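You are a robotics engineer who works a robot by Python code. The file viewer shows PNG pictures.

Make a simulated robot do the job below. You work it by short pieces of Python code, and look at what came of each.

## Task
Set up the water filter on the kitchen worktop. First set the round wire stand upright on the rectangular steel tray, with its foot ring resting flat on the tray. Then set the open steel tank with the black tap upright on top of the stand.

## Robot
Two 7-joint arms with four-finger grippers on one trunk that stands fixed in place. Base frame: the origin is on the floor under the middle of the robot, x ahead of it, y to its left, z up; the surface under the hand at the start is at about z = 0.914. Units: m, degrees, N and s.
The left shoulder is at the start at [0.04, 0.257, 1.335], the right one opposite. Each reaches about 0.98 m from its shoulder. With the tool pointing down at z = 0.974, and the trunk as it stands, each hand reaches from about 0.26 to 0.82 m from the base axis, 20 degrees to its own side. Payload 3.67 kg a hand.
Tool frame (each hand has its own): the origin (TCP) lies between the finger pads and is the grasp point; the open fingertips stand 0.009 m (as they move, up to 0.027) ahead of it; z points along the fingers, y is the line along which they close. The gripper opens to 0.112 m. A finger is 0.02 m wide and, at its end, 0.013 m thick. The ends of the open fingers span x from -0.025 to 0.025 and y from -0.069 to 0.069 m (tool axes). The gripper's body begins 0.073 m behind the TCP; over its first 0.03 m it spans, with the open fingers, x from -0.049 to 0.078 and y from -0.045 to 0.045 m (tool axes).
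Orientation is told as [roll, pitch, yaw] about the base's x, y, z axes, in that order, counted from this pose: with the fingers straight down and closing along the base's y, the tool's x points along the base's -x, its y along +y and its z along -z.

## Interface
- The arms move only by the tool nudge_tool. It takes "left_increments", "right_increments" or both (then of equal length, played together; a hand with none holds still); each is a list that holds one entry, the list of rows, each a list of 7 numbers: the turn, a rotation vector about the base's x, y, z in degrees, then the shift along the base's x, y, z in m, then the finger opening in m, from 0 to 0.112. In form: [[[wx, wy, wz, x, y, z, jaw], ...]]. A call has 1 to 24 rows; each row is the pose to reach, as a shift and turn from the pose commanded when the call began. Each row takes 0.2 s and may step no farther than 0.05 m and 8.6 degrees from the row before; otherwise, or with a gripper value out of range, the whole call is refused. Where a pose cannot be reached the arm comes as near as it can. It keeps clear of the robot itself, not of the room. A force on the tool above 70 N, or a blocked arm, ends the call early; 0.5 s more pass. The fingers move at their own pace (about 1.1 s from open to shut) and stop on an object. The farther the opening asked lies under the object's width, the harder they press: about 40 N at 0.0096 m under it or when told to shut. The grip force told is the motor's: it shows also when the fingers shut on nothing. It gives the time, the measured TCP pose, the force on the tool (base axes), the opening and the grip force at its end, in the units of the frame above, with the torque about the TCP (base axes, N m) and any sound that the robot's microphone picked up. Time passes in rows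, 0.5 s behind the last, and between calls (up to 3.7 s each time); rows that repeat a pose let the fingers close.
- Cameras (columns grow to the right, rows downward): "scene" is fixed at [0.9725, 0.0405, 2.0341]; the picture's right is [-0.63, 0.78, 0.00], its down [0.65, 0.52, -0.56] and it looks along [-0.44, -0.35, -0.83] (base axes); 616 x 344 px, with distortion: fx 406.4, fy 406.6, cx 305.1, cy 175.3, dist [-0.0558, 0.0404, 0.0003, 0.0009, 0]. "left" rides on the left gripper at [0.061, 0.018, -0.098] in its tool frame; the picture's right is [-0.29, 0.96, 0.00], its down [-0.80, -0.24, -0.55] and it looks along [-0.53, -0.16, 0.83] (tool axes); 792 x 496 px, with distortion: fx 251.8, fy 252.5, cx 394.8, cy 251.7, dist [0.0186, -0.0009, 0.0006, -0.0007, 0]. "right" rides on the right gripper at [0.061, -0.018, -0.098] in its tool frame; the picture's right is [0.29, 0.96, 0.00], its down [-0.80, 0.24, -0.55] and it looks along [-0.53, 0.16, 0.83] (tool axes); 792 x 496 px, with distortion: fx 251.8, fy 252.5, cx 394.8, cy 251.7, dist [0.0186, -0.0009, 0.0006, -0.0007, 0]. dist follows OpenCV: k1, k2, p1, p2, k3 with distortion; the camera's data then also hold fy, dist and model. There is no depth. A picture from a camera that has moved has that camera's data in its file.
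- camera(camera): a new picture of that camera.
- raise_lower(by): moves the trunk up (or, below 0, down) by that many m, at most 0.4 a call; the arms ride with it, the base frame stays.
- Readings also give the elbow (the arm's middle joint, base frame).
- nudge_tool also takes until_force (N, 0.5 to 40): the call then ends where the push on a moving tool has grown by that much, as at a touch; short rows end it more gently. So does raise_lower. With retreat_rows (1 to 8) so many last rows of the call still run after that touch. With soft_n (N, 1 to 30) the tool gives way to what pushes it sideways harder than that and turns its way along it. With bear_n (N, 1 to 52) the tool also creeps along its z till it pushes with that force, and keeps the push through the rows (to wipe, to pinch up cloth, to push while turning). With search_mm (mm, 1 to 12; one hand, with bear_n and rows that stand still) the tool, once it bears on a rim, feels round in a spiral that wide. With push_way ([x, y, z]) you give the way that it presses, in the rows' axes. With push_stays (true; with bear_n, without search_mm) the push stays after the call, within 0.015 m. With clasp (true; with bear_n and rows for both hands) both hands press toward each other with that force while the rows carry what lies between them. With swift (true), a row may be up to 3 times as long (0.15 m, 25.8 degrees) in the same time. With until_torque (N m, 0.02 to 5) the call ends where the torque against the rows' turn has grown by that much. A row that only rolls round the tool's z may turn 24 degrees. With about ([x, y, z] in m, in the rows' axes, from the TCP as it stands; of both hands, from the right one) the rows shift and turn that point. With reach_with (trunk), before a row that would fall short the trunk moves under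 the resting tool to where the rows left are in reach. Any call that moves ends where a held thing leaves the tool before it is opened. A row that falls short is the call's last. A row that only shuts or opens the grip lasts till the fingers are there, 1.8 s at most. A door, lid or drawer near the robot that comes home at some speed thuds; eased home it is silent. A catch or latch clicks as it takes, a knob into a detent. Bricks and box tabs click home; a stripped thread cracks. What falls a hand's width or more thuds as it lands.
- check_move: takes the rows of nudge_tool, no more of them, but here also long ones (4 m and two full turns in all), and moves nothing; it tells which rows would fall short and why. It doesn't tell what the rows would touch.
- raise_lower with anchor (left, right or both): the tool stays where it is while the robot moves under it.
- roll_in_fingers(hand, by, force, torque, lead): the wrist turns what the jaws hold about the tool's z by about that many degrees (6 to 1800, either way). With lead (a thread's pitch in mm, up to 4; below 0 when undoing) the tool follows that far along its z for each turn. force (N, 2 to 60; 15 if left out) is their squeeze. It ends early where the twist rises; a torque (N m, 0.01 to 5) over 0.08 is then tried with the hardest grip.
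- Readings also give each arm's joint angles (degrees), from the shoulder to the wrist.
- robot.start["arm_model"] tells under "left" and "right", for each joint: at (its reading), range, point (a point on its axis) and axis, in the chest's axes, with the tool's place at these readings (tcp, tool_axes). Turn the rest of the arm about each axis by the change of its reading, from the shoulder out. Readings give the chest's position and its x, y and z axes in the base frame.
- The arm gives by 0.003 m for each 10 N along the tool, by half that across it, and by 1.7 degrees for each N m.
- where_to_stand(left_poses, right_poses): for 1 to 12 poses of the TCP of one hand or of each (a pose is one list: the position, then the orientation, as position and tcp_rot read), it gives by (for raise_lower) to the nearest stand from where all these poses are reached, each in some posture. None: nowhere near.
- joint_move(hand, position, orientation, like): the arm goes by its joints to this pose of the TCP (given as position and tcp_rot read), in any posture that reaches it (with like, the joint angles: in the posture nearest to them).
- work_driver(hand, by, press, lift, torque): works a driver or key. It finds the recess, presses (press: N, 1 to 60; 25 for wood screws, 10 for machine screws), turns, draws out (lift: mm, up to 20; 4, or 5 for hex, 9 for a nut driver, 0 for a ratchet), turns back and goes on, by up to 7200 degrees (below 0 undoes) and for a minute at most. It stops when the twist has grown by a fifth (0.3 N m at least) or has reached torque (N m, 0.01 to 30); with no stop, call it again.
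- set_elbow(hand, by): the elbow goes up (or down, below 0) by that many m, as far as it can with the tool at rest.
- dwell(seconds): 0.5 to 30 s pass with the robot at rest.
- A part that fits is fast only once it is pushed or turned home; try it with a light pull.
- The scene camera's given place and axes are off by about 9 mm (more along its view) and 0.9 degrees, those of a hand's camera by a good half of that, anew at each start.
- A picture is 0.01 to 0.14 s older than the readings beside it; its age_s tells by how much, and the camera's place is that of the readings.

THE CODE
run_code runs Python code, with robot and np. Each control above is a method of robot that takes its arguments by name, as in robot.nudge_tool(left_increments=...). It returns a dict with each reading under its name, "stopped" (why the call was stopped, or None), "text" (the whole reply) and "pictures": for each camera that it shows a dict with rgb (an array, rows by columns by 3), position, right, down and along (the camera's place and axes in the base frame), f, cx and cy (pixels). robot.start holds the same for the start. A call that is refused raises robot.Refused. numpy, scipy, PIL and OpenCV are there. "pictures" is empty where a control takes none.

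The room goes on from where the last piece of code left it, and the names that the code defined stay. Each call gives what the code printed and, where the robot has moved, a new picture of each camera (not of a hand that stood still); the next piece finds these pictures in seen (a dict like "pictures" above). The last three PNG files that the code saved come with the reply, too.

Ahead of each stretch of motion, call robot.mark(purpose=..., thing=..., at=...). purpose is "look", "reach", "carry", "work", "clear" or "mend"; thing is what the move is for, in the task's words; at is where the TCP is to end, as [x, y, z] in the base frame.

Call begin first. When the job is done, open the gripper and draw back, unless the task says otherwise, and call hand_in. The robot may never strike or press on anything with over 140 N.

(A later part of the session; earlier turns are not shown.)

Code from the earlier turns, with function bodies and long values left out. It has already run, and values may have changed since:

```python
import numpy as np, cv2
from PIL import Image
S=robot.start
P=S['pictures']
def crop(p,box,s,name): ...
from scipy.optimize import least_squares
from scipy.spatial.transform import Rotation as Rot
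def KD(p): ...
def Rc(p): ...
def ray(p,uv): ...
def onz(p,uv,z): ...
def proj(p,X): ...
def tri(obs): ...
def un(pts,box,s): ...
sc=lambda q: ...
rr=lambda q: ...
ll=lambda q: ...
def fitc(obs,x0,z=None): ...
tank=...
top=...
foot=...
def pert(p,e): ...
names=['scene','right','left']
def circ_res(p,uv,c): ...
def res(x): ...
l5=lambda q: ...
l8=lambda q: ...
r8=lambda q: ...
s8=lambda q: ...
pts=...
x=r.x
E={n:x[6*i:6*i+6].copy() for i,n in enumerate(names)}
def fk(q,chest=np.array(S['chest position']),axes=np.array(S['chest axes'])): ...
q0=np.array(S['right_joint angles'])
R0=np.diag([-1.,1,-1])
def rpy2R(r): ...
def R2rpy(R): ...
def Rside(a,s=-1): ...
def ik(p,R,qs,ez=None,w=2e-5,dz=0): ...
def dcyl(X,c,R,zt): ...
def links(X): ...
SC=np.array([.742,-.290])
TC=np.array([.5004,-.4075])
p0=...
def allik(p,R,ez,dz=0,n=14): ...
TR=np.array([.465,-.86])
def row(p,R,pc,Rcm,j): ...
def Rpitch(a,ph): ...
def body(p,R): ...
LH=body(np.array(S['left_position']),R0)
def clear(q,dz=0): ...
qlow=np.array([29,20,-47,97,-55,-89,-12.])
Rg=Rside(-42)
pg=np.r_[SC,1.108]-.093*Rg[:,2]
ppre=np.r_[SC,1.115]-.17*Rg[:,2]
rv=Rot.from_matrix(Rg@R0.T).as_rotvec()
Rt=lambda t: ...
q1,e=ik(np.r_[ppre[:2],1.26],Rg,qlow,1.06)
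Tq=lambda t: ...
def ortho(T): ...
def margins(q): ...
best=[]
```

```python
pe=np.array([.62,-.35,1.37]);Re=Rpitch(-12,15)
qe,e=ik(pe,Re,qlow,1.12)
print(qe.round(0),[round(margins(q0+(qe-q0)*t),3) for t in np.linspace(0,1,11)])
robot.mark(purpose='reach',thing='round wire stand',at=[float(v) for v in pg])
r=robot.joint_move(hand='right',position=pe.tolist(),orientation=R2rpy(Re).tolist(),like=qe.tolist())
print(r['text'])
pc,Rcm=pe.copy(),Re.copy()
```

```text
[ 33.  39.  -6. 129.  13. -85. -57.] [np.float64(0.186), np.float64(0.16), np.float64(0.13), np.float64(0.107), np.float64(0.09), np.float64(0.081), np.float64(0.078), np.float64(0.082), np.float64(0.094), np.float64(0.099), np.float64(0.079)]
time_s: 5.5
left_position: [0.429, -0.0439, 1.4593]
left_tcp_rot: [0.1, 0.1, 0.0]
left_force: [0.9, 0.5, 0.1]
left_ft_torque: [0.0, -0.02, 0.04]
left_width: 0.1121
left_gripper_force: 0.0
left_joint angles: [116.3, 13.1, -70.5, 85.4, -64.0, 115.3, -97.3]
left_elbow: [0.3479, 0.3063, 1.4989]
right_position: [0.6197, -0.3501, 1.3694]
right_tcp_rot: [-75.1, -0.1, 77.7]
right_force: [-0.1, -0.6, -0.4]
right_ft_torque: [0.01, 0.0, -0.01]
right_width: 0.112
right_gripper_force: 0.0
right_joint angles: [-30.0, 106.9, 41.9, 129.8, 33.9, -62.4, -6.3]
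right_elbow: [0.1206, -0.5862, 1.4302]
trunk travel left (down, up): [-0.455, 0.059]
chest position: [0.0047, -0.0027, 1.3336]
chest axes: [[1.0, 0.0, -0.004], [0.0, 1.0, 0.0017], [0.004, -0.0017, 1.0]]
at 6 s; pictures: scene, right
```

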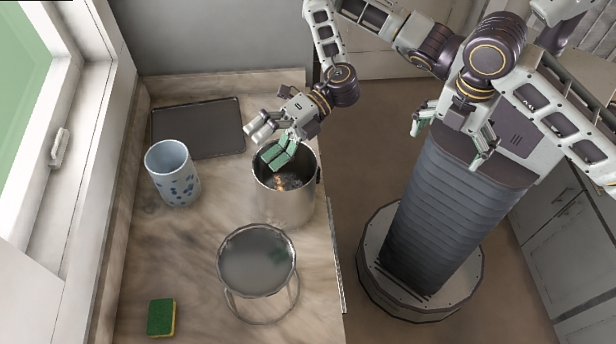

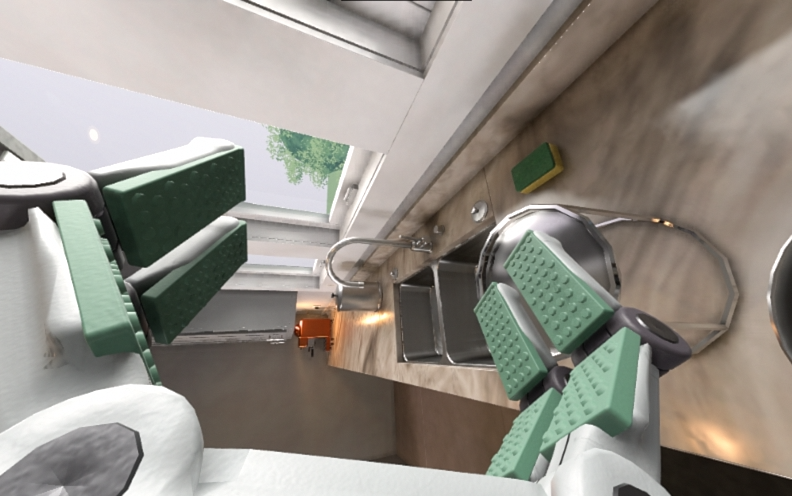

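```python
qn=np.array(r['right_joint angles']);V1=dict(seen);rd1=r
for pe2,a,ph,ez in(([.616,-.176,1.28],-42,0,1.05),([.616,-.176,1.22],-42,0,1.04),([.62,-.2,1.26],-36,0,1.05),([.616,-.176,1.15],-42,0,1.03),([.616,-.176,1.15],-42,0,1.4)):
    q,e=ik(np.array(pe2),Rpitch(a,ph),qlow if ez<1.2 else np.array([105,14,-142,97,31,-104,50.]),ez);print(pe2,a,q.round(0),e)
    for t in np.linspace(0,1,9):print('  ',clear(qn+(q-qn)*t))
crop(V1['right'],(460,170,792,400),4,'a.png')
```

```text
[0.616, -0.176, 1.28] -42 [ 32.   8. -40. 112. -61. -96. -39.] 4.285162917623606e-06
   tcp [ 0.615 -0.347  1.373] elb [ 0.123 -0.587  1.428] | link-tank 0.270 body-tank 0.142 body-stand 0.168 link-L 0.174 body-L 0.159
   tcp [ 0.606 -0.467  1.366] elb [ 0.084 -0.606  1.365] | link-tank 0.248 body-tank 0.138 body-stand 0.186 link-L 0.248 body-L 0.250
   tcp [ 0.587 -0.548  1.328] elb [ 0.061 -0.607  1.291] | link-tank 0.206 body-tank 0.106 body-stand 0.215 link-L 0.302 body-L 0.317
   tcp [ 0.576 -0.583  1.273] elb [ 0.059 -0.589  1.216] | link-tank 0.152 body-tank 0.072 body-stand 0.211 link-L 0.332 body-L 0.355
   tcp [ 0.579 -0.57   1.217] elb [ 0.077 -0.554  1.146] | link-tank 0.096 body-tank 0.033 body-stand 0.171 link-L 0.334 body-L 0.362
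   tcp [ 0.597 -0.511  1.18 ] elb [ 0.111 -0.503  1.09 ] | link-tank 0.051 body-tank 0.000 body-stand 0.109 link-L 0.308 body-L 0.337
   tcp [ 0.62  -0.418  1.176] elb [ 0.157 -0.439  1.054] | link-tank 0.060 body-tank 0.000 body-stand 0.048 link-L 0.260 body-L 0.284
   tcp [ 0.632 -0.301  1.211] elb [ 0.205 -0.365  1.041] | link-tank 0.123 body-tank 0.028 body-stand 0.003 link-L 0.208 body-L 0.207
   tcp [ 0.616 -0.176  1.28 ] elb [ 0.249 -0.286  1.05 ] | link-tank 0.177 body-tank 0.150 body-stand 0.091 link-L 0.160 body-L 0.113
[0.616, -0.176, 1.22] -42 [ 29.  12. -43. 110. -61. -96. -31.] 2.7611871155856355e-06
   tcp [ 0.615 -0.347  1.373] elb [ 0.123 -0.587  1.428] | link-tank 0.270 body-tank 0.142 body-stand 0.168 link-L 0.174 body-L 0.159
   tcp [ 0.608 -0.467  1.359] elb [ 0.085 -0.606  1.367] | link-tank 0.243 body-tank 0.132 body-stand 0.181 link-L 0.249 body-L 0.252
   tcp [ 0.589 -0.55   1.316] elb [ 0.062 -0.607  1.296] | link-tank 0.196 body-tank 0.096 body-stand 0.209 link-L 0.305 body-L 0.321
   tcp [ 0.576 -0.586  1.255] elb [ 0.058 -0.592  1.223] | link-tank 0.137 body-tank 0.064 body-stand 0.203 link-L 0.339 body-L 0.363
   tcp [ 0.577 -0.573  1.193] elb [ 0.072 -0.56   1.155] | link-tank 0.079 body-tank 0.012 body-stand 0.167 link-L 0.348 body-L 0.375
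   tcp [ 0.592 -0.516  1.149] elb [ 0.101 -0.513  1.098] | link-tank 0.033 body-tank 0.000 body-stand 0.112 link-L 0.330 body-L 0.357
   tcp [ 0.613 -0.422  1.135] elb [ 0.142 -0.453  1.058] | link-tank 0.029 body-tank 0.000 body-stand 0.051 link-L 0.295 body-L 0.314
   tcp [ 0.627 -0.304  1.16 ] elb [ 0.187 -0.384  1.038] | link-tank 0.123 body-tank 0.008 body-stand 0.000 link-L 0.256 body-L 0.248
   tcp [ 0.616 -0.176  1.22 ] elb [ 0.23  -0.309  1.04 ] | link-tank 0.176 body-tank 0.128 body-stand 0.054 link-L 0.220 body-L 0.172
[0.62, -0.2, 1.26] -36 [ 30.  17. -40. 117. -52. -92. -35.] 3.769523922413486e-06
   tcp [ 0.615 -0.347  1.373] elb [ 0.123 -0.587  1.428] | link-tank 0.270 body-tank 0.142 body-stand 0.168 link-L 0.174 body-L 0.159
   tcp [ 0.607 -0.454  1.363] elb [ 0.086 -0.605  1.371] | link-tank 0.247 body-tank 0.133 body-stand 0.179 link-L 0.241 body-L 0.240
   tcp [ 0.591 -0.527  1.328] elb [ 0.065 -0.608  1.305] | link-tank 0.208 body-tank 0.103 body-stand 0.198 link-L 0.290 body-L 0.300
   tcp [ 0.581 -0.559  1.278] elb [ 0.06  -0.595  1.235] | link-tank 0.159 body-tank 0.063 body-stand 0.203 link-L 0.317 body-L 0.334
   tcp [ 0.583 -0.549  1.229] elb [ 0.073 -0.568  1.169] | link-tank 0.111 body-tank 0.028 body-stand 0.166 link-L 0.322 body-L 0.341
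   tcp [ 0.597 -0.5    1.193] elb [ 0.102 -0.526  1.114] | link-tank 0.069 body-tank 0.004 body-stand 0.113 link-L 0.302 body-L 0.321
   tcp [ 0.616 -0.419  1.184] elb [ 0.142 -0.473  1.073] | link-tank 0.064 body-tank 0.000 body-stand 0.059 link-L 0.262 body-L 0.276
   tcp [ 0.628 -0.315  1.207] elb [ 0.188 -0.41   1.052] | link-tank 0.108 body-tank 0.020 body-stand 0.000 link-L 0.216 body-L 0.216
   tcp [ 0.62 -0.2   1.26] elb [ 0.234 -0.341  1.05 ] | link-tank 0.151 body-tank 0.110 body-stand 0.065 link-L 0.182 body-L 0.143
[0.616, -0.176, 1.15] -42 [ 25.  15. -46. 106. -62. -95. -22.] 1.4678126696837727e-06
   tcp [ 0.615 -0.347  1.373] elb [ 0.123 -0.587  1.428] | link-tank 0.270 body-tank 0.142 body-stand 0.168 link-L 0.174 body-L 0.159
   tcp [ 0.61  -0.471  1.353] elb [ 0.086 -0.605  1.368] | link-tank 0.239 body-tank 0.127 body-stand 0.176 link-L 0.252 body-L 0.256
   tcp [ 0.592 -0.557  1.303] elb [ 0.063 -0.608  1.299] | link-tank 0.186 body-tank 0.087 body-stand 0.206 link-L 0.313 body-L 0.331
   tcp [ 0.577 -0.596  1.234] elb [ 0.056 -0.593  1.228] | link-tank 0.119 body-tank 0.057 body-stand 0.200 link-L 0.353 body-L 0.379
   tcp [ 0.574 -0.585  1.163] elb [ 0.066 -0.563  1.16 ] | link-tank 0.052 body-tank 0.000 body-stand 0.170 link-L 0.370 body-L 0.399
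   tcp [ 0.586 -0.527  1.109] elb [ 0.091 -0.518  1.102] | link-tank 0.000 body-tank 0.000 body-stand 0.122 link-L 0.364 body-L 0.389
   tcp [ 0.606 -0.432  1.084] elb [ 0.126 -0.461  1.059] | link-tank 0.014 body-tank 0.000 body-stand 0.053 link-L 0.341 body-L 0.356
   tcp [ 0.621 -0.31   1.098] elb [ 0.168 -0.395  1.035] | link-tank 0.124 body-tank 0.003 body-stand 0.000 link-L 0.316 body-L 0.303
   tcp [ 0.616 -0.176  1.15 ] elb [ 0.208 -0.323  1.03 ] | link-tank 0.181 body-tank 0.125 body-stand 0.052 link-L 0.290 body-L 0.241
[0.616, -0.176, 1.15] -42 [ 106.   15. -133.  106.   31. -115.   47.] 0.0006853035226002061
   tcp [ 0.615 -0.347  1.373] elb [ 0.123 -0.587  1.428] | link-tank 0.270 body-tank 0.142 body-stand 0.168 link-L 0.174 body-L 0.159
   tcp [ 0.594 -0.477  1.307] elb [ 0.081 -0.606  1.37 ] | link-tank 0.224 body-tank 0.073 body-stand 0.146 link-L 0.258 body-L 0.266
   tcp [ 0.575 -0.515  1.208] elb [ 0.076 -0.606  1.298] | link-tank 0.155 body-tank 0.006 body-stand 0.127 link-L 0.302 body-L 0.324
   tcp [ 0.576 -0.463  1.115] elb [ 0.112 -0.588  1.234] | link-tank 0.088 body-tank 0.000 body-stand 0.083 link-L 0.297 body-L 0.336
   tcp [ 0.586 -0.356  1.058] elb [ 0.177 -0.553  1.197] | link-tank 0.049 body-tank 0.000 body-stand 0.039 link-L 0.258 body-L 0.324
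   tcp [ 0.587 -0.242  1.039] elb [ 0.255 -0.504  1.2  ] | link-tank 0.075 body-tank 0.012 body-stand 0.000 link-L 0.226 body-L 0.298
   tcp [ 0.581 -0.165  1.044] elb [ 0.324 -0.447  1.243] | link-tank 0.091 body-tank 0.094 body-stand 0.026 link-L 0.231 body-L 0.279
   tcp [ 0.588 -0.146  1.074] elb [ 0.369 -0.386  1.318] | link-tank 0.144 body-tank 0.132 body-stand 0.059 link-L 0.210 body-L 0.269
   tcp [ 0.616 -0.176  1.15 ] elb [ 0.379 -0.325  1.41 ] | link-tank 0.203 body-tank 0.125 body-stand 0.052 link-L 0.152 body-L 0.241
at 6 s; pictures: a.png
```

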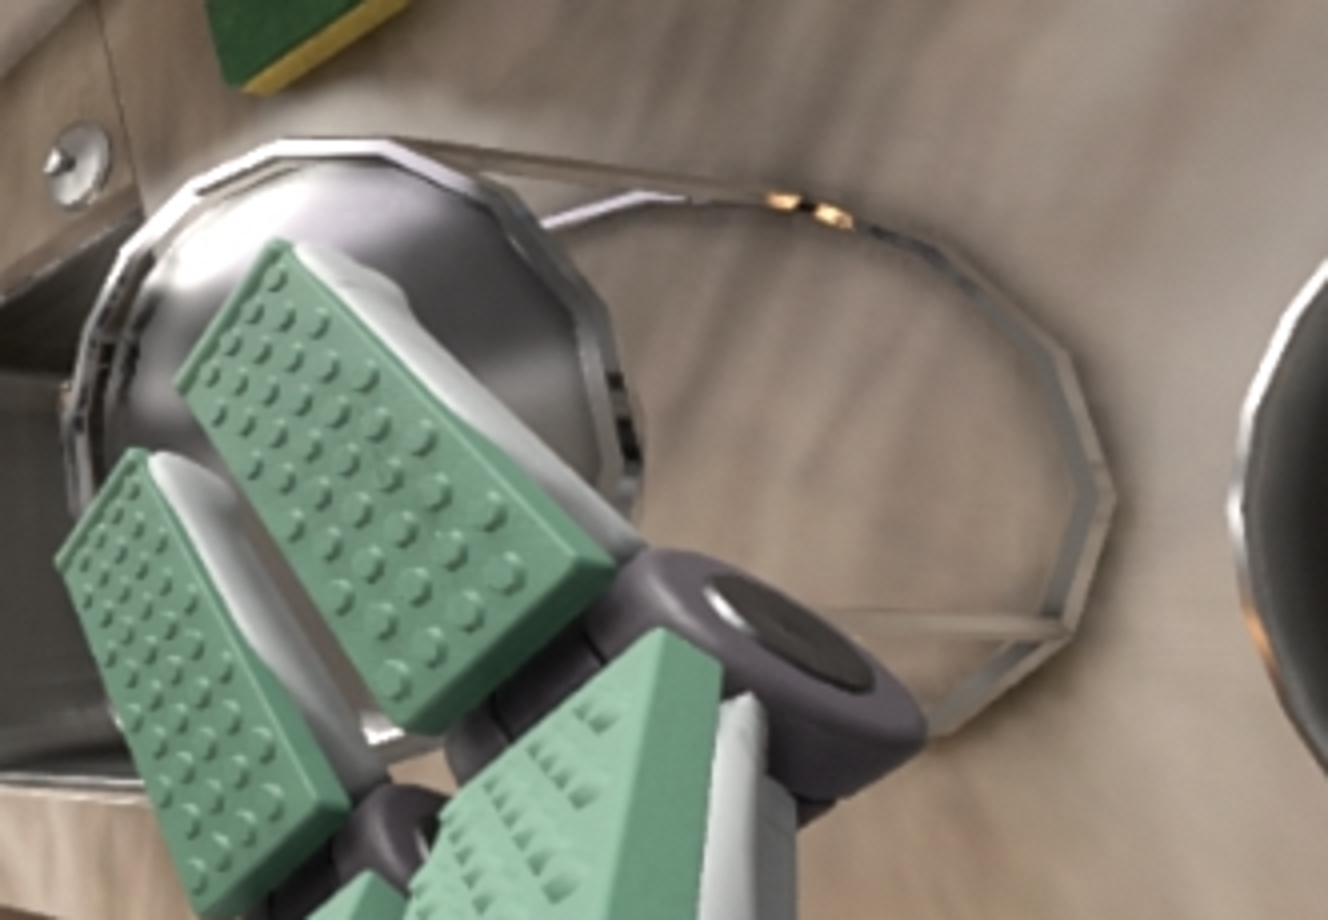

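```python
from scipy.interpolate import PchipInterpolator, CubicSpline
v1=lambda q:un(q,(460,170),4)
def toolR(rd): return rpy2R(rd['right_tcp_rot'])
def pertT(p,T,e): return pert(p,np.r_[T@e[:3],T@e[3:]])
eR=np.r_[R0.T@E['right'][:3],R0.T@E['right'][3:]]
for nm,c in(('raw',V1['right']),('cor',pertT(V1['right'],toolR(rd1),eR))):
    print(nm,onz(c,v1([(1055,628),(800,203)]),.917),fitc([(c,v1([(645,198),(800,203),(930,252),(1052,358),(1098,490),(1055,628),(950,715)]))],[.75,-.28,.1],z=.917))
def Rfwd(a,ph): return Rot.from_euler('z',a,degrees=True).as_matrix()@Rot.from_euler('y',-(90-ph),degrees=True).as_matrix()@R0
def path(W,n=None,vmax=.04,wmax=7.,ease=True):
    # W: [(p,R,jaw)], first = commanded pose
    ps=np.array([w[0] for w in W]);Rs=[w[1] for w in W];js=np.array([w[2] for w in W])
    rvs=np.array([Rot.from_matrix(R@Rs[0].T).as_rotvec() for R in Rs])
    d=[max(np.linalg.norm(ps[i+1]-ps[i])/vmax,np.degrees(Rot.from_matrix(Rs[i+1]@Rs[i].T).magnitude())/wmax,.05) for i in range(len(W)-1)]
    s=np.r_[0,np.cumsum(d)];f=PchipInterpolator(s,np.c_[ps,rvs,js])
    if n is None:n=min(24,int(np.ceil(s[-1]))+3)
    v=np.minimum(1,np.minimum(np.arange(1,n+1),np.arange(n,0,-1))/3.5) if ease else np.ones(n)
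    Y=f(np.cumsum(v)/v.sum()*s[-1])
    return [(y[:3],Rot.from_rotvec(y[3:6]).as_matrix()@Rs[0],float(np.clip(y[6],0,.112))) for y in Y]
def rows(L): return [[row(p,R,pc,Rcm,j) for p,R,j in L]]
def steps(L):
    A=[(pc,Rcm,0)]+L
    return round(max(np.linalg.norm(A[i+1][0]-A[i][0]) for i in range(len(L))),4),round(max(np.degrees(Rot.from_matrix(A[i+1][1]@A[i][1].T).magnitude()) for i in range(len(L))),2),len(L)
def body2(p,R,j):
    B=[[x,y*(j/2+.013),.027] for x in(-.025,.025) for y in(-1,0,1)]+[[x,y*(j/2+.034),-.025] for x in(-.028,.028) for y in(-1,0,1)]+[[x,y,z] for x in(-.05,0,.04,.085) for y in(-.048,0,.048) for z in(-.073,-.1,-.13)]
    return p+np.array(B)@R.T
leg=np.array([.642,-.296,1.03]);Rg=Rfwd(-35,40);pg=leg-.007*Rg[:,2]
W=[(pc,Rcm,.112),(np.array([.585,-.265,1.2]),Rot.from_rotvec(.85*Rot.from_matrix(Rg@Rcm.T).as_rotvec()).as_matrix()@Rcm,.05),(pg-.065*Rg[:,2],Rg,.045)]
L=path(W);print(steps(L));q=qn
for p,R,j in L:
    q,e=ik(p,R,q);B=body2(p,R,j);print(q.round(0),round(e,4),round(dcyl(B,TC,.088,1.146),3),round(dcyl(B,SC,.1,1.12),3),clear(q))
print(robot.check_move(right_increments=rows(L))['text'])
Rd=Rfwd(-70,40);dR=Rd@Rg.T;pd=np.r_[TR,1.035]-dR@(np.r_[SC,1.03]-pg)
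print(pd,robot.check_move(right_increments=rows(W[1:]+[(pg,Rg,0),(pg+[.01,-.03,.27],Rg,0),(pd+[0,0,.27],Rd,0),(pd,Rd,0)]))['text'])
```

```text
raw [[ 0.6327 -0.2878  0.917 ]
 [ 0.7458 -0.3878  0.917 ]] (array([ 0.7401, -0.2804,  0.1077]), np.float64(0.0002))
cor [[ 0.6456 -0.2869  0.917 ]
 [ 0.7575 -0.3877  0.917 ]] (array([ 0.7528, -0.2806,  0.1075]), np.float64(0.0003))
(np.float64(0.037), np.float64(7.68), 19)
[-31. 108.  42. 129.  34. -63.  -3.] 0.0 0.144 0.179 tcp [ 0.618 -0.347  1.37 ] elb [ 0.128 -0.585  1.432] | link-tank 0.268 body-tank 0.139 body-stand 0.165 link-L 0.171 body-L 0.161
[-32. 110.  43. 130.  34. -66.   2.] 0.0 0.143 0.181 tcp [ 0.614 -0.34   1.369] elb [ 0.134 -0.581  1.439] | link-tank 0.269 body-tank 0.137 body-stand 0.166 link-L 0.159 body-L 0.153
[-33. 112.  45. 131.  35. -70.  11.] 0.0 0.143 0.179 tcp [ 0.608 -0.331  1.366] elb [ 0.145 -0.574  1.449] | link-tank 0.269 body-tank 0.135 body-stand 0.163 link-L 0.141 body-L 0.137
[-35. 115.  47. 131.  37. -75.  20.] 0.0 0.143 0.176 tcp [ 0.603 -0.321  1.361] elb [ 0.158 -0.566  1.46 ] | link-tank 0.270 body-tank 0.132 body-stand 0.157 link-L 0.122 body-L 0.122
[-38. 118.  49. 131.  38. -79.  29.] 0.0 0.143 0.17 tcp [ 0.598 -0.312  1.353] elb [ 0.171 -0.557  1.468] | link-tank 0.269 body-tank 0.131 body-stand 0.151 link-L 0.106 body-L 0.111
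[-40. 120.  51. 131.  40. -82.  38.] 0.0 0.143 0.164 tcp [ 0.595 -0.303  1.344] elb [ 0.184 -0.548  1.474] | link-tank 0.268 body-tank 0.131 body-stand 0.144 link-L 0.092 body-L 0.105
[-42. 123.  52. 130.  42. -85.  46.] 0.0 0.133 0.155 tcp [ 0.592 -0.295  1.332] elb [ 0.197 -0.54   1.477] | link-tank 0.265 body-tank 0.129 body-stand 0.136 link-L 0.080 body-L 0.103
[-44. 125.  54. 130.  43. -87.  54.] 0.0 0.127 0.146 tcp [ 0.59  -0.288  1.319] elb [ 0.209 -0.532  1.478] | link-tank 0.260 body-tank 0.122 body-stand 0.128 link-L 0.073 body-L 0.105
[-47. 126.  55. 129.  45. -89.  62.] 0.0 0.123 0.134 tcp [ 0.588 -0.282  1.304] elb [ 0.221 -0.525  1.476] | link-tank 0.255 body-tank 0.120 body-stand 0.119 link-L 0.070 body-L 0.109
[-50. 128.  56. 128.  46. -90.  69.] 0.0 0.123 0.122 tcp [ 0.587 -0.277  1.287] elb [ 0.232 -0.519  1.473] | link-tank 0.248 body-tank 0.120 body-stand 0.109 link-L 0.072 body-L 0.117
[-52. 129.  57. 128.  46. -91.  76.] 0.0 0.11 0.108 tcp [ 0.586 -0.272  1.27 ] elb [ 0.242 -0.515  1.467] | link-tank 0.239 body-tank 0.112 body-stand 0.099 link-L 0.079 body-L 0.126
[-55. 129.  58. 127.  47. -92.  82.] 0.0 0.093 0.094 tcp [ 0.585 -0.269  1.251] elb [ 0.251 -0.511  1.461] | link-tank 0.230 body-tank 0.098 body-stand 0.088 link-L 0.088 body-L 0.137
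[-57. 130.  58. 126.  47. -92.  88.] 0.0 0.071 0.079 tcp [ 0.585 -0.267  1.231] elb [ 0.258 -0.509  1.452] | link-tank 0.219 body-tank 0.082 body-stand 0.077 link-L 0.101 body-L 0.149
[-60. 130.  59. 125.  47. -91.  94.] 0.0 0.051 0.065 tcp [ 0.585 -0.265  1.21 ] elb [ 0.265 -0.507  1.443] | link-tank 0.207 body-tank 0.054 body-stand 0.066 link-L 0.113 body-L 0.163
[-63. 130.  59. 125.  47. -90. 100.] 0.0 0.038 0.051 tcp [ 0.585 -0.265  1.187] elb [ 0.27  -0.507  1.432] | link-tank 0.192 body-tank 0.024 body-stand 0.055 link-L 0.129 body-L 0.180
[-66. 132.  57. 123.  45. -88. 107.] 0.0 0.027 0.032 tcp [ 0.589 -0.265  1.151] elb [ 0.279 -0.502  1.421] | link-tank 0.169 body-tank 0.000 body-stand 0.035 link-L 0.157 body-L 0.209
[-66. 134.  52. 121.  45. -84. 115.] 0.0 0.028 0.005 tcp [ 0.592 -0.264  1.114] elb [ 0.29  -0.49   1.423] | link-tank 0.149 body-tank 0.000 body-stand 0.011 link-L 0.184 body-L 0.240
[-66. 137.  48. 119.  45. -81. 120.] 0.0 0.028 0.002 tcp [ 0.595 -0.264  1.089] elb [ 0.299 -0.48   1.425] | link-tank 0.138 body-tank 0.000 body-stand 0.007 link-L 0.200 body-L 0.263
[-66. 138.  46. 118.  45. -79. 123.] 0.0 0.028 0.001 tcp [ 0.597 -0.264  1.076] elb [ 0.304 -0.473  1.427] | link-tank 0.134 body-tank 0.000 body-stand 0.005 link-L 0.207 body-L 0.274
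every row is in reach
[ 0.3778 -0.8025  1.0395] every row is in reach
at 6 s; pictures: scene
```

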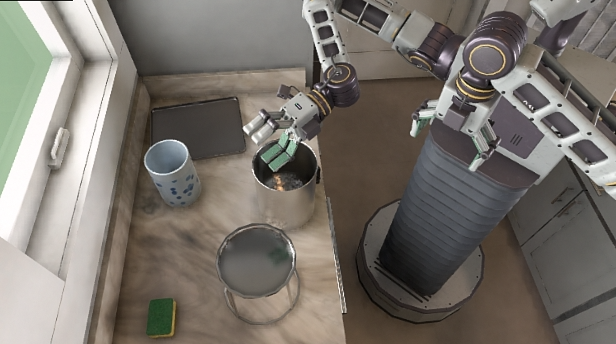

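```python
tipuv=np.r_[v1([(272,240),(175,382),(130,448),(55,558)]),un([(893,592),(901,800),(905,885),(910,1045)],(20,0),4)]
def tips(z=.009,xo=.025,xi=.005,y=.056): return np.array([[x,s*y,z] for s in(1,-1) for x in(xo,xi,-xi,-xo)])
T0=toolR(S);T1=toolR(rd1)
print(proj(P['right'],p0+tips()@T0.T)-tipuv)
foot1=v1([(645,198),(800,203),(930,252),(1052,358),(1098,490),(1055,628)])
top1=v1([(72,430),(85,350),(128,255),(198,185),(283,147),(385,148),(470,185),(545,260),(595,350),(612,450)])
tank1=v1([(1322,270),(1280,330),(1250,400),(1235,490),(1240,590),(1270,680),(1310,755)])
def res2(x):
    cams={'scene':pert(P['scene'],x[:6]),'right':pertT(P['right'],T0,x[6:12]),'left':pert(P['left'],x[12:18])}
    c1=pertT(V1['right'],T1,x[6:12]);cams['r1']=c1
    r=[x[0:3]/.007,x[3:6]/.01,x[6:9]/.004,x[9:12]/.006,x[12:15]/.004,x[15:18]/.006]
    for j,(o,u1) in enumerate(zip([tank,top,foot],[tank1,top1,foot1])):
        c=x[18+4*j:22+4*j]
        for n,(p,uv) in zip(names,o): r.append(circ_res(cams[n],uv,c)/.7)
        r.append(circ_res(c1,u1,c)/.9)
    r.append([(x[29]-.918)/.002,(x[22]-x[26])/.0005,(x[23]-x[27])/.0005])
    for j,o in enumerate(pts2):
        X=x[34+3*j:37+3*j]
        for n,uv in o:r.append((proj(cams[n],X)[0]-uv)/1.)
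    r.append((proj(cams['right'],p0+tips(*(np.array([.009,.025,.005,.056])+x[30:34]))@T0.T)-tipuv).ravel()/1.)
    r.append(x[30:34]/.001)
    return np.concatenate(r)
pts2=[list(o) for o in pts];pts2[3].append(('r1',np.array([533,165.])))
pts2.append([('left',l8([325,135])),('r1',v1([1055,628]))])
x0=np.r_[x[:6],eR,x[12:30],np.zeros(4),x[30:],.64,-.29,.917]
rr_=least_squares(res2,x0);y=rr_.x
print(y[:18].reshape(3,6));print(y[18:30].reshape(3,4));print(y[30:34]);print(y[34:].reshape(-1,3));print(rr_.fun.round(1))
cov=np.linalg.inv(rr_.jac.T@rr_.jac);print(np.sqrt(np.diag(cov))[18:30])
```

```text
[[-4.3824 -3.2427]
 [-1.8292 -5.7597]
 [-0.1215 -7.7084]
 [ 1.6514 -9.2494]
 [37.5064  7.1952]
 [33.4013  0.3253]
 [31.4477 -1.4385]
 [28.4604 -7.2902]]
[[-0.0008  0.005   0.0172  0.013   0.0076  0.0127]
 [-0.002   0.0075  0.0086  0.0015  0.002   0.0056]
 [-0.0039  0.0025  0.0132  0.0027  0.0017  0.0022]]
[[ 0.5006 -0.3997  0.088   1.1483]
 [ 0.745  -0.2795  0.0959  1.1193]
 [ 0.7447 -0.2801  0.1064  0.9194]]
[-0.0015  0.0006  0.0001  0.0021]
[[ 0.518  -1.056   0.9253]
 [ 0.4319 -0.6524  0.928 ]
 [ 0.2784 -0.8423  0.9441]
 [ 0.9882 -0.4296  0.9408]
 [ 0.7365 -0.1758  0.9132]
 [ 0.8502 -0.2716  0.9239]
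 [ 0.6392 -0.2872  0.9169]]
[-0.1  0.7  2.5  1.3  0.8  1.3 -0.5  1.9  2.2  0.2  0.3  0.9 -1.   0.6  3.3  0.4  0.3  0.4  0.2  0.9 -0.6 -0.4 -0.1 -0.8 -1.4 -0.4  0.2 -0.4 -1.4
 -0.1 -1.4 -1.1  0.3  0.1  0.7  1.   0.5 -1.2 -0.9 -0.8 -0.4 -0.1  0.8  0.7 -0.2 -0.8  0.4 -0.1  0.5  0.6  0.5  0.4  0.4 -0.8  0.3  0.   0.9 -0.2
 -0.4  0.1  1.   0.2  0.1 -0.1  0.2  0.6  0.7  0.   0.1  0.7 -0.3  0.3  0.1 -0.2  0.4  1.2  0.8 -0.6 -1.   0.8 -0.3 -2.8 -3.8 -3.3 -1.4  1.3  0.2
 -2.2 -2.3 -1.7 -0.6 -1.8 -1.9 -1.6  1.9  1.9 -0.7 -0.7  0.2  0.3  0.3 -0.4 -0.  -0.2 -0.3 -0.6 -0.2  0.5  1.8  1.4  2.1  0.3 -0.3 -0.3 -0.1  1.5
  1.3  0.6  0.2  0.4 -0.2  0.1 -0.3  0.  -0.7  0.4 -1.2  0.1  1.1  1.2 -0.1 -0.2 -0.4  0.7 -0.8  0.5  0.4  0.3 -0.9 -1.  -0.1  0.7  0.6  1.1  1.
  0.2 -0.7  0.3  0.9 -0.5 -0.9 -0.7  0.5 -0.4  0.2  0.3  0.   0.1 -0.   0.  -1.3 -1.  -0.7 -1.1 -0.5  1.6  0.2 -0.1  0.2  0.7  0.  -0.5 -0.  -0.
  0.  -0.  -0.3 -0.4 -0.1 -0.  -0.8 -0.6 -0.8  0.6 -0.1 -0.   0.2  0.6  0.2 -0.3  0.1 -0.1 -0.2  0.7 -0.2 -1.2 -1.5  0.6  0.1  2.1]
[0.0011 0.0005 0.0003 0.0014 0.0015 0.0007 0.0004 0.0013 0.0014 0.0008 0.0005 0.0017]
at 6 s; pictures: none, as the robot has not moved
```

```python
eR=y[6:12].copy();eS=y[:6].copy();TC=y[18:20].copy();SC=y[26:28].copy()
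leg=np.array([.645,-.2865,1.03]);Rg=Rfwd(-36,40);pg=leg-.007*Rg[:,2]
W=[(pc,Rcm,.112),(np.array([.568,-.255,1.22]),Rot.from_rotvec(.85*Rot.from_matrix(Rg@Rcm.T).as_rotvec()).as_matrix()@Rcm,.045),(pg-.09*Rg[:,2],Rg,.045)]
L=path(W);print(steps(L));q=qn
mt=min(dcyl(body2(*l),TC,.088,1.148) for l in L);ms=min(dcyl(body2(*l),SC,.1,1.122) for l in L);print(mt,ms)
t=robot.check_move(right_increments=rows(L))['text'];print(t)
def go(L,**k):
    global pc,Rcm
    r=robot.nudge_tool(right_increments=rows(L),**k)
    pc,Rcm=L[-1][0].copy(),L[-1][1].copy()
    print('\n'.join(l for l in r['text'].split('\n') if not l.startswith(('left','chest'))),'\nstopped:',r['stopped'])
    return r
if t.startswith('every') and mt>.025 and ms>.018:
    robot.mark(purpose='reach',thing='round wire stand',at=pg.tolist())
    rd2=go(L)
```

```text
(np.float64(0.0361), np.float64(7.43), 20)
0.033496785834080944 0.017857453796757183
every row is in reach
at 6 s; pictures: scene
```

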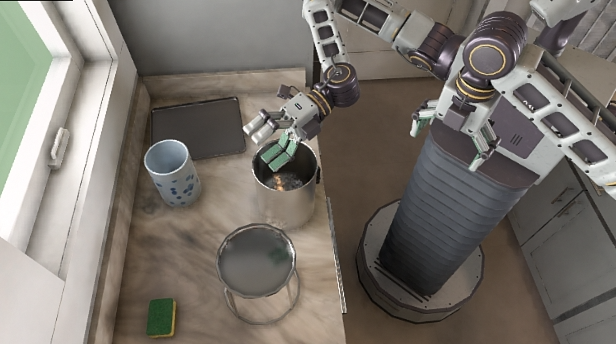

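```python
leg=np.array([.6445,-.2865,1.02]);pg=leg-.007*Rg[:,2]
W=[(pc,Rcm,.112),(np.array([.563,-.25,1.22]),Rot.from_rotvec(.85*Rot.from_matrix(Rg@Rcm.T).as_rotvec()).as_matrix()@Rcm,.045),(pg-.10*Rg[:,2],Rg,.045)]
L=path(W);print(steps(L))
mt=min(dcyl(body2(*l),TC,.088,1.148) for l in L);ms=min(dcyl(body2(*l),SC,.1,1.122) for l in L);print(mt,ms)
t=robot.check_move(right_increments=rows(L))['text'];print(t)
if t.startswith('every') and mt>.025 and ms>.018:
    robot.mark(purpose='reach',thing='round wire stand',at=pg.tolist())
    rd2=go(L)
```

```text
(np.float64(0.0366), np.float64(7.52), 20)
0.03531645575588456 0.025767871407190723
every row is in reach
time_s: 10.0
right_position: [0.5771, -0.2373, 1.0886]
right_tcp_rot: [0.0, -49.7, -35.9]
right_force: [-0.3, 0.3, -0.3]
right_ft_torque: [-0.02, 0.04, 0.02]
right_width: 0.0453
right_gripper_force: 0.0
right_joint angles: [-65.1, 140.8, 48.6, 121.9, 48.0, -84.1, 126.0]
right_elbow: [0.3095, -0.4608, 1.4349]
right joints allow a turn about the tool's z of: [40.0, -300.0]
trunk travel left (down, up): [-0.455, 0.059] 
stopped: None
at 10 s; pictures: scene, right
```

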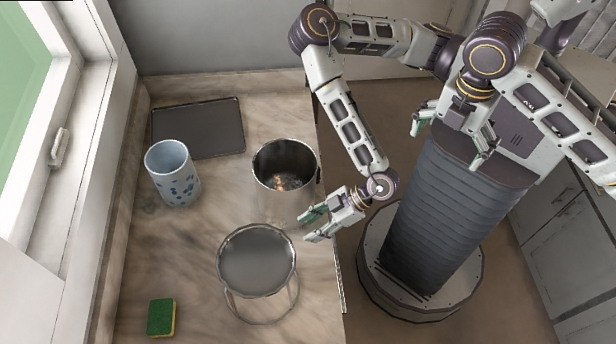

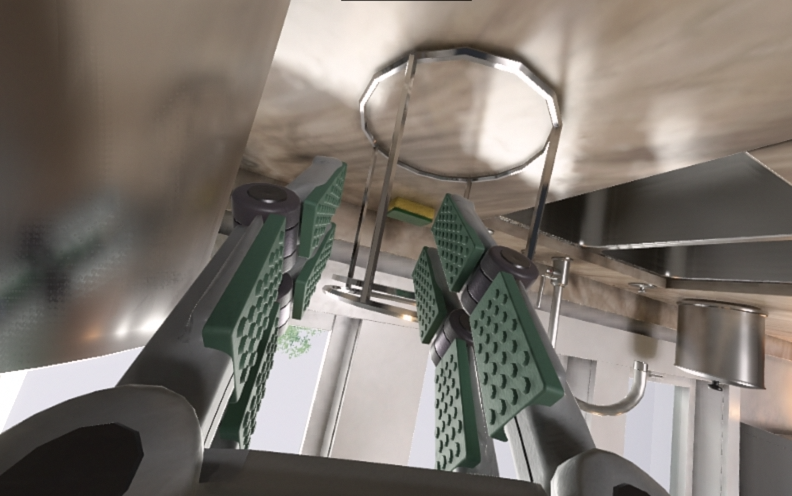

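```python
V2=dict(seen);T2=toolR(rd2)
c2=pertT(V2['right'],T2,eR)
def circle(c,R,z,n=64,a0=0): a=np.radians(a0)+np.linspace(0,2*np.pi,n,endpoint=False);return np.c_[c[0]+R*np.cos(a),c[1]+R*np.sin(a),np.full(n,z)]
def overlay(p,Xs,box,s,name):
    im=np.array(Image.fromarray(p['rgb']).crop(box).resize(((box[2]-box[0])*s,(box[3]-box[1])*s),Image.BICUBIC))
    if len(Xs):
      X=np.concatenate(Xs);X=X[(X-p['position'])@p['along']>.01]
      for u in (proj(p,X)-box[:2]+.5)*s-.5:
        if abs(u).max()<1e4:cv2.circle(im,(int(round(u[0])),int(round(u[1]))),2,(255,0,0),-1)
    Image.fromarray(im).save(name)
overlay(c2,[circle(SC,.107,.918,16,3.8),circle(SC,.097,1.119,16,3.8),leg[None]],(310,30,590,340),4,'a.png')
overlay(c2,[],(310,250,450,340),8,'b.png')
```

```text
at 10 s; pictures: a.png, b.png
```

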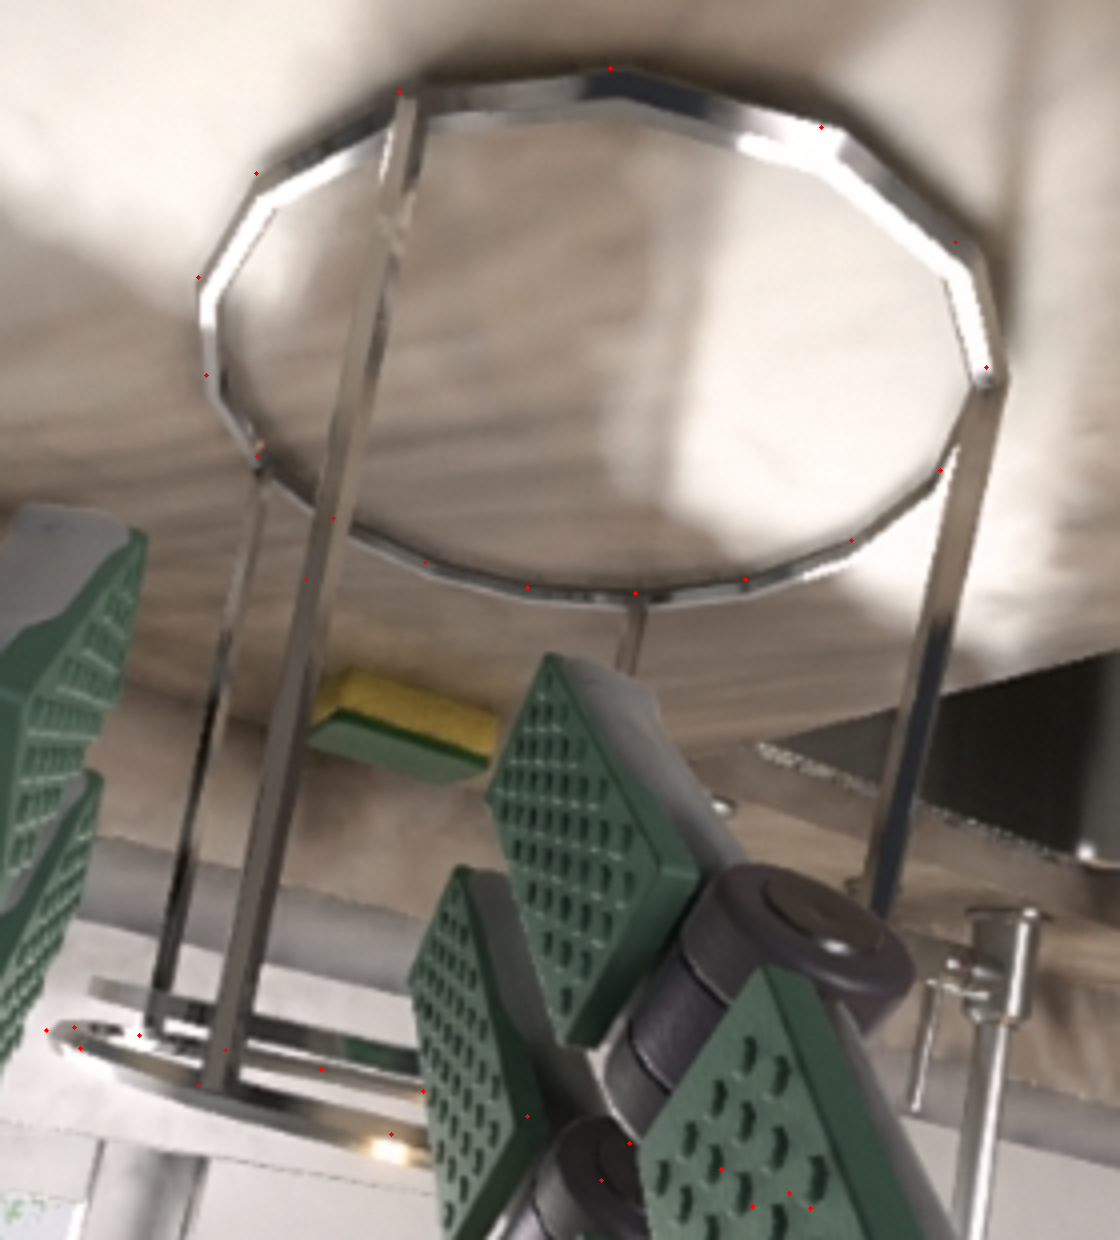

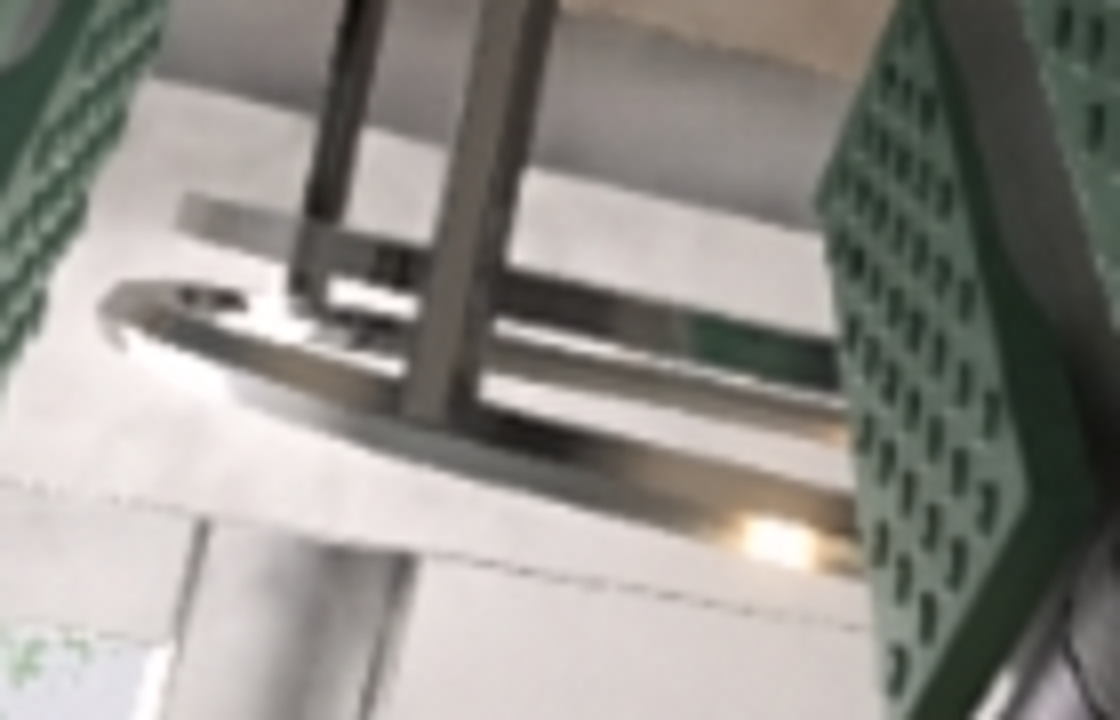

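```python
overlay(c2,[],(350,35,440,155),10,'a.png')
overlay(c2,[],(500,100,590,260),8,'b.png')
overlay(V1['right'],[],(660,250,750,370),10,'c.png')
```

```text
at 10 s; pictures: a.png, b.png, c.png
```

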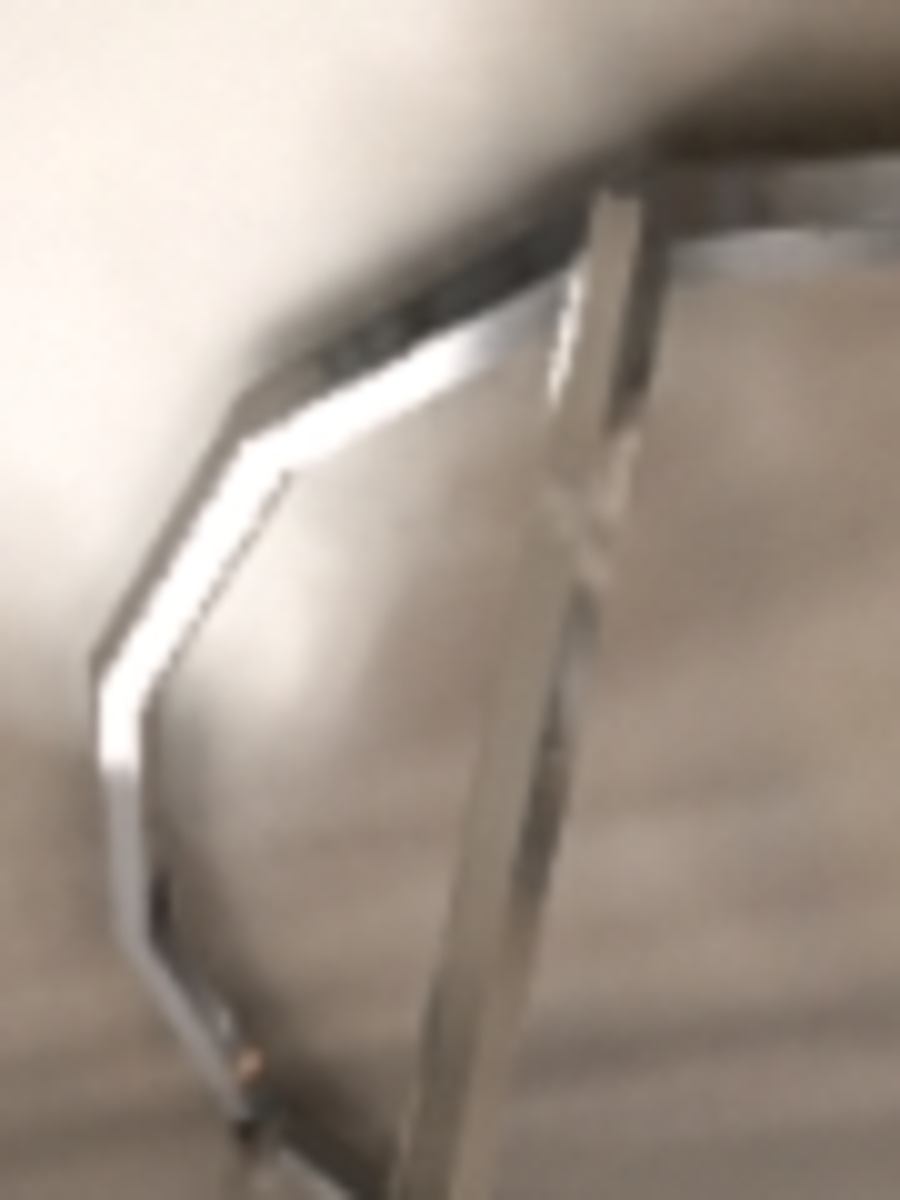

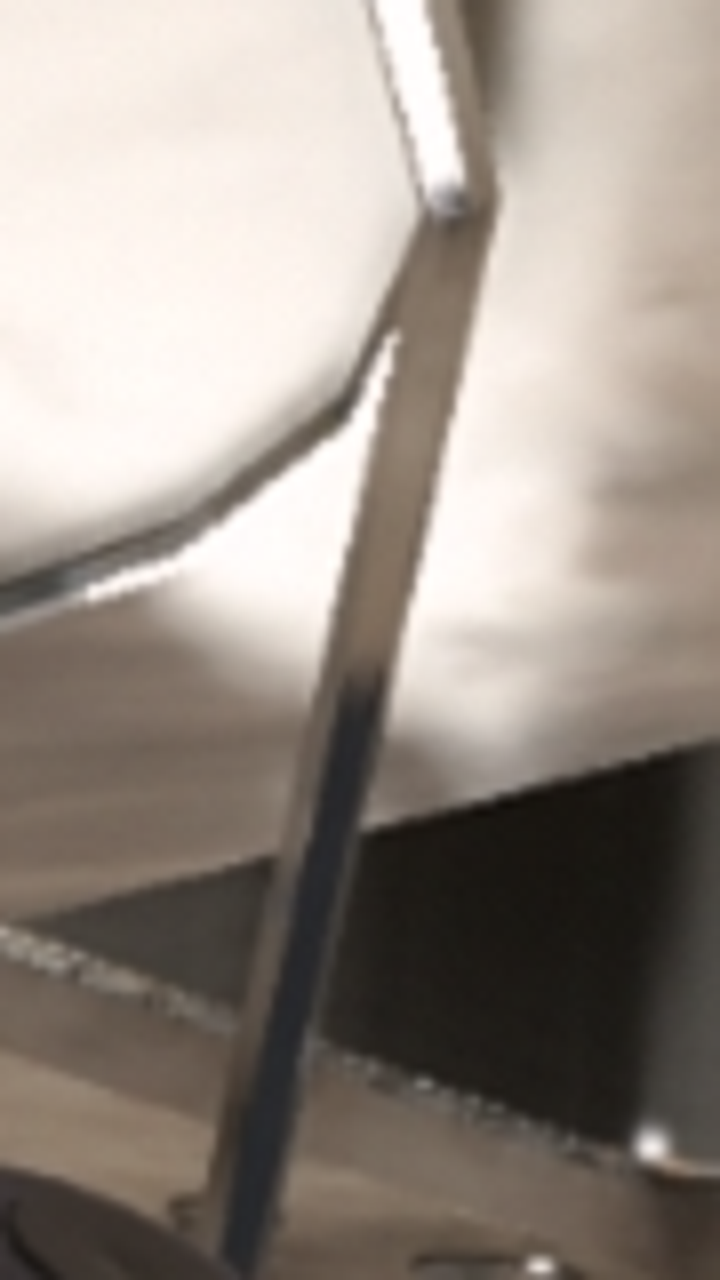

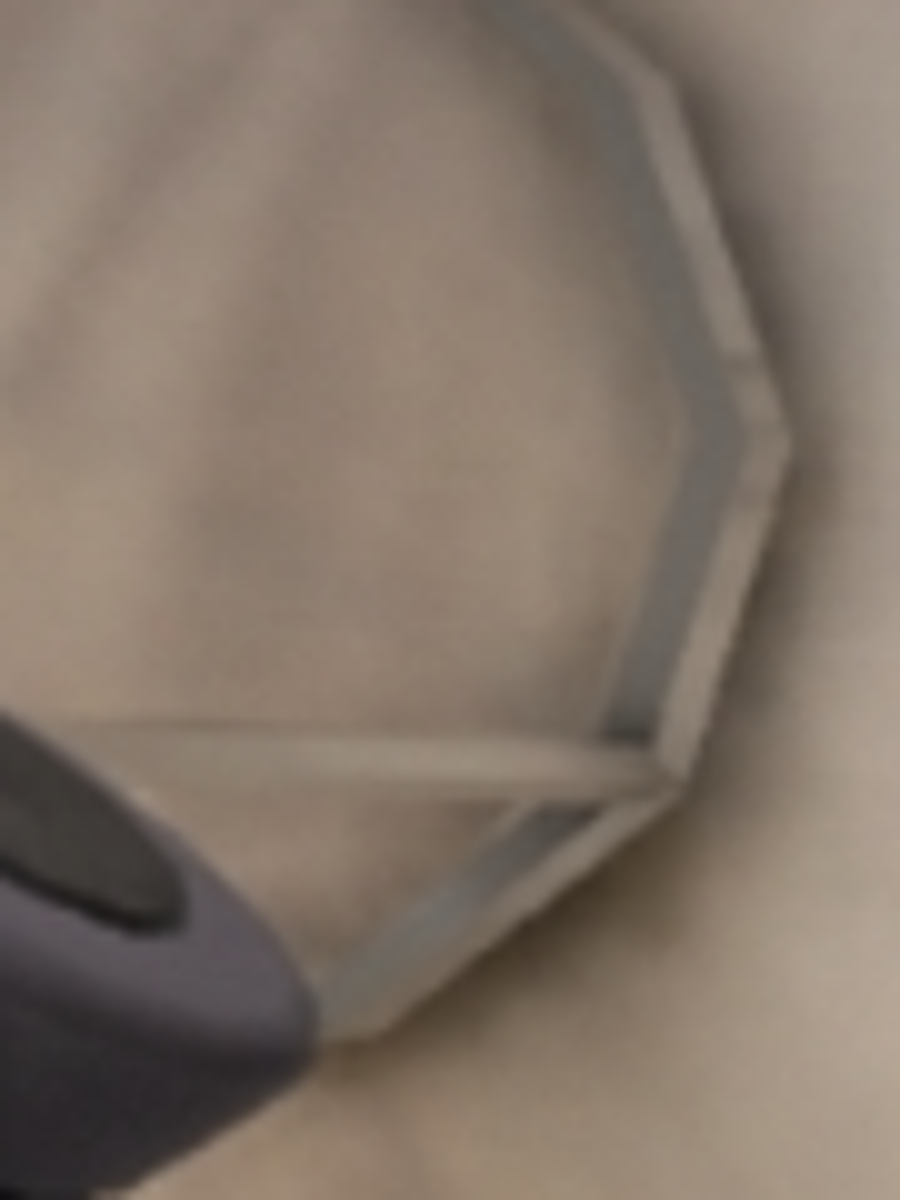

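```python
a4=lambda q:un(q,(310,30),4); b8=lambda q:un(q,(310,250),8)
fv2={8:(410,107),7:(615,85),6:(828,148),5:(962,262),4:(990,382),3:(940,478),2:(852,548),1:(745,587),0:(637,600),15:(528,595),14:(425,570),12:(260,465),11:(212,388),10:(207,293),9:(264,193)}
fv1={13:(645,198),12:(800,203),11:(930,252),10:(1052,358),9:(1092,497),8:(1055,628)}
tv2={8:(440,430),12:(308,310)}
tip2=a4([(548,655),(486,797),(458,868),(408,975),(147,535),(115,705),(103,778),(93,905)])
p2=np.array(rd2['right_position'])
def res3(z):
    x=z[:-4];a0,Rf,Rt_,zt=z[-4:]
    c=pertT(V2['right'],T2,x[6:12]);c1=pertT(V1['right'],T1,x[6:12])
    F=circle(x[26:28],Rf,x[29],16,a0);Tt=circle(x[26:28],Rt_,x[25],16,a0)
    return np.r_[res2(x),(proj(c,F[list(fv2)])-a4(list(fv2.values()))).ravel()/.8,(proj(c1,F[list(fv1)])-v1(list(fv1.values()))).ravel()/1.,(proj(c,Tt[list(tv2)])-b8(list(tv2.values()))).ravel()/.8,(Rf*.988-x[28])/.0005,(Rt_*.988-x[24])/.0005,
      (proj(c,p2+tips(zt,.025+x[31],.005+x[32],.0226+x[33])@T2.T)-tip2).ravel()/2]
o=least_squares(res3,np.r_[y,3.8,.107,.097,.024]);z=o.x
print(z[:18].reshape(3,6));print(z[18:30].reshape(3,4));print(z[30:34],z[-4:]);print(z[34:-4].reshape(-1,3));print(o.fun.round(1))
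```

```text
[[-0.0003  0.0054  0.0125  0.0116  0.0075  0.0132]
 [-0.0025  0.0077  0.0104  0.0026 -0.0012  0.0061]
 [-0.0025  0.0033  0.0109  0.0019 -0.0014  0.    ]]
[[ 0.5028 -0.3996  0.0883  1.1463]
 [ 0.7466 -0.2792  0.0954  1.1191]
 [ 0.7464 -0.2795  0.1058  0.9216]]
[-0.0016  0.0001  0.0001  0.001 ] [3.5272 0.1062 0.0955 0.0201]
[[ 0.5197 -1.0568  0.9243]
 [ 0.4341 -0.653   0.9257]
 [ 0.2798 -0.8433  0.9409]
 [ 0.9892 -0.4284  0.9422]
 [ 0.7385 -0.1763  0.9131]
 [ 0.8516 -0.2721  0.924 ]
 [ 0.6409 -0.2865  0.9179]]
[-0.   0.8  1.8  1.2  0.8  1.3 -0.6  1.9  2.6  0.4 -0.2  1.  -0.6  0.8  2.7  0.3 -0.2  0.   0.5  1.1 -0.5 -0.3  0.1 -0.6 -1.1 -0.   0.6 -0.  -1.
  0.3 -1.4 -1.1  0.1 -0.2  0.4  0.8  0.3 -1.1 -0.7 -0.6 -0.1  0.1  0.9  0.7 -0.1 -0.8  0.5  0.   0.6  0.7  0.6  0.6  0.6 -0.4  0.4  0.   0.9 -0.
 -0.3  0.1  0.9  0.  -0.2 -0.4  0.2  0.6  0.6 -0.   0.   0.7 -0.3  0.3  0.1 -0.3  0.3  1.   0.6 -0.7 -1.   0.1 -1.2 -3.7 -4.6 -4.  -1.8  1.4  0.6
 -2.  -2.3 -1.8 -1.  -2.1 -2.1 -1.8  1.8  1.9 -0.8 -1.  -0.1 -0.1 -0.  -1.  -0.4 -0.5 -0.4 -0.5  0.   0.8  2.   1.5  1.9  0.1 -0.5 -0.4 -0.3  1.3
  1.3  0.6  0.3  0.5 -0.5  0.3  0.2  0.9  0.4  1.5 -1.2  0.1  0.8  0.8 -0.5 -0.5 -0.6  0.6 -0.7  0.8  0.6  0.2 -1.5 -2.  -1.3  1.8  0.5  0.7  0.8
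  0.  -0.6  0.2  0.8 -0.3 -1.  -0.6  0.6 -0.4  0.1  0.4  0.   0.1 -0.   0.  -1.4 -0.9 -0.  -0.9 -0.3  1.2  0.1 -0.   0.   0.5  0.2 -0.4 -0.2 -0.
  0.2 -0.1 -0.3 -0.5 -0.1 -0.  -1.   0.1 -0.9  1.  -0.2  0.4  0.1  0.7  1.   0.9  0.9  0.6  0.6  1.3  0.6 -1.  -1.6  0.1  0.1  1.  -0.7  0.4  1.1
  1.   0.  -0.5 -0.6 -0.6  0.   0.1  0.9  1.3  0.6  0.5  0.8  0.1  0.   0.2  0.4 -0.5  1.  -0.7  0.3 -0.4 -0.4 -1.3 -0.9 -1.6 -0.1 -1.8  2.1 -1.2
 -2.2 -1.2  1.   0.  -1.1 -0.1  0.2 -0.1 -1.3  0.6 -2.5 -1.8 -2.1  0.5 -1.8 -2.   1.2 -1.4  0.8  0.   0.7 -0.4  0.6  1.  -1.5 -2.1 -1.3 -1.4 -1.4
 -1.  -3.1 -0.2]
at 10 s; pictures: none, as the robot has not moved
```

```python
eR=z[6:12].copy();eS=z[:6].copy();TC=z[18:20].copy();SC=z[26:28].copy()
leg=np.array([.6456,-.2857,1.02]);pg=leg-.005*Rg[:,2]
L=path([(pc,Rcm,.045),(pg,Rg,.03)],n=7)+[(pg,Rg,0.)]
t=robot.check_move(right_increments=rows(L))['text'];print(t,steps(L))
if t.startswith('every'):
    robot.mark(purpose='reach',thing='round wire stand',at=pg.tolist())
    rd3=go(L)
```

```text
every row is in reach (np.float64(0.0231), np.float64(0.0), 8)
time_s: 12.4
right_position: [0.6405, -0.2848, 1.025]
right_tcp_rot: [-1.1, -49.6, -35.0]
right_force: [0.4, 0.6, 1.3]
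right_ft_torque: [-0.42, 0.43, 0.02]
right_width: 0.0081
right_gripper_force: 39.6
right_joint angles: [-65.8, 146.7, 37.2, 108.5, 46.6, -69.2, 127.4]
right_elbow: [0.3309, -0.4337, 1.4379]
right joints allow a turn about the tool's z of: [0.0, 0.0]
trunk travel left (down, up): [-0.455, 0.059] 
stopped: None
at 12 s; pictures: scene, right
```

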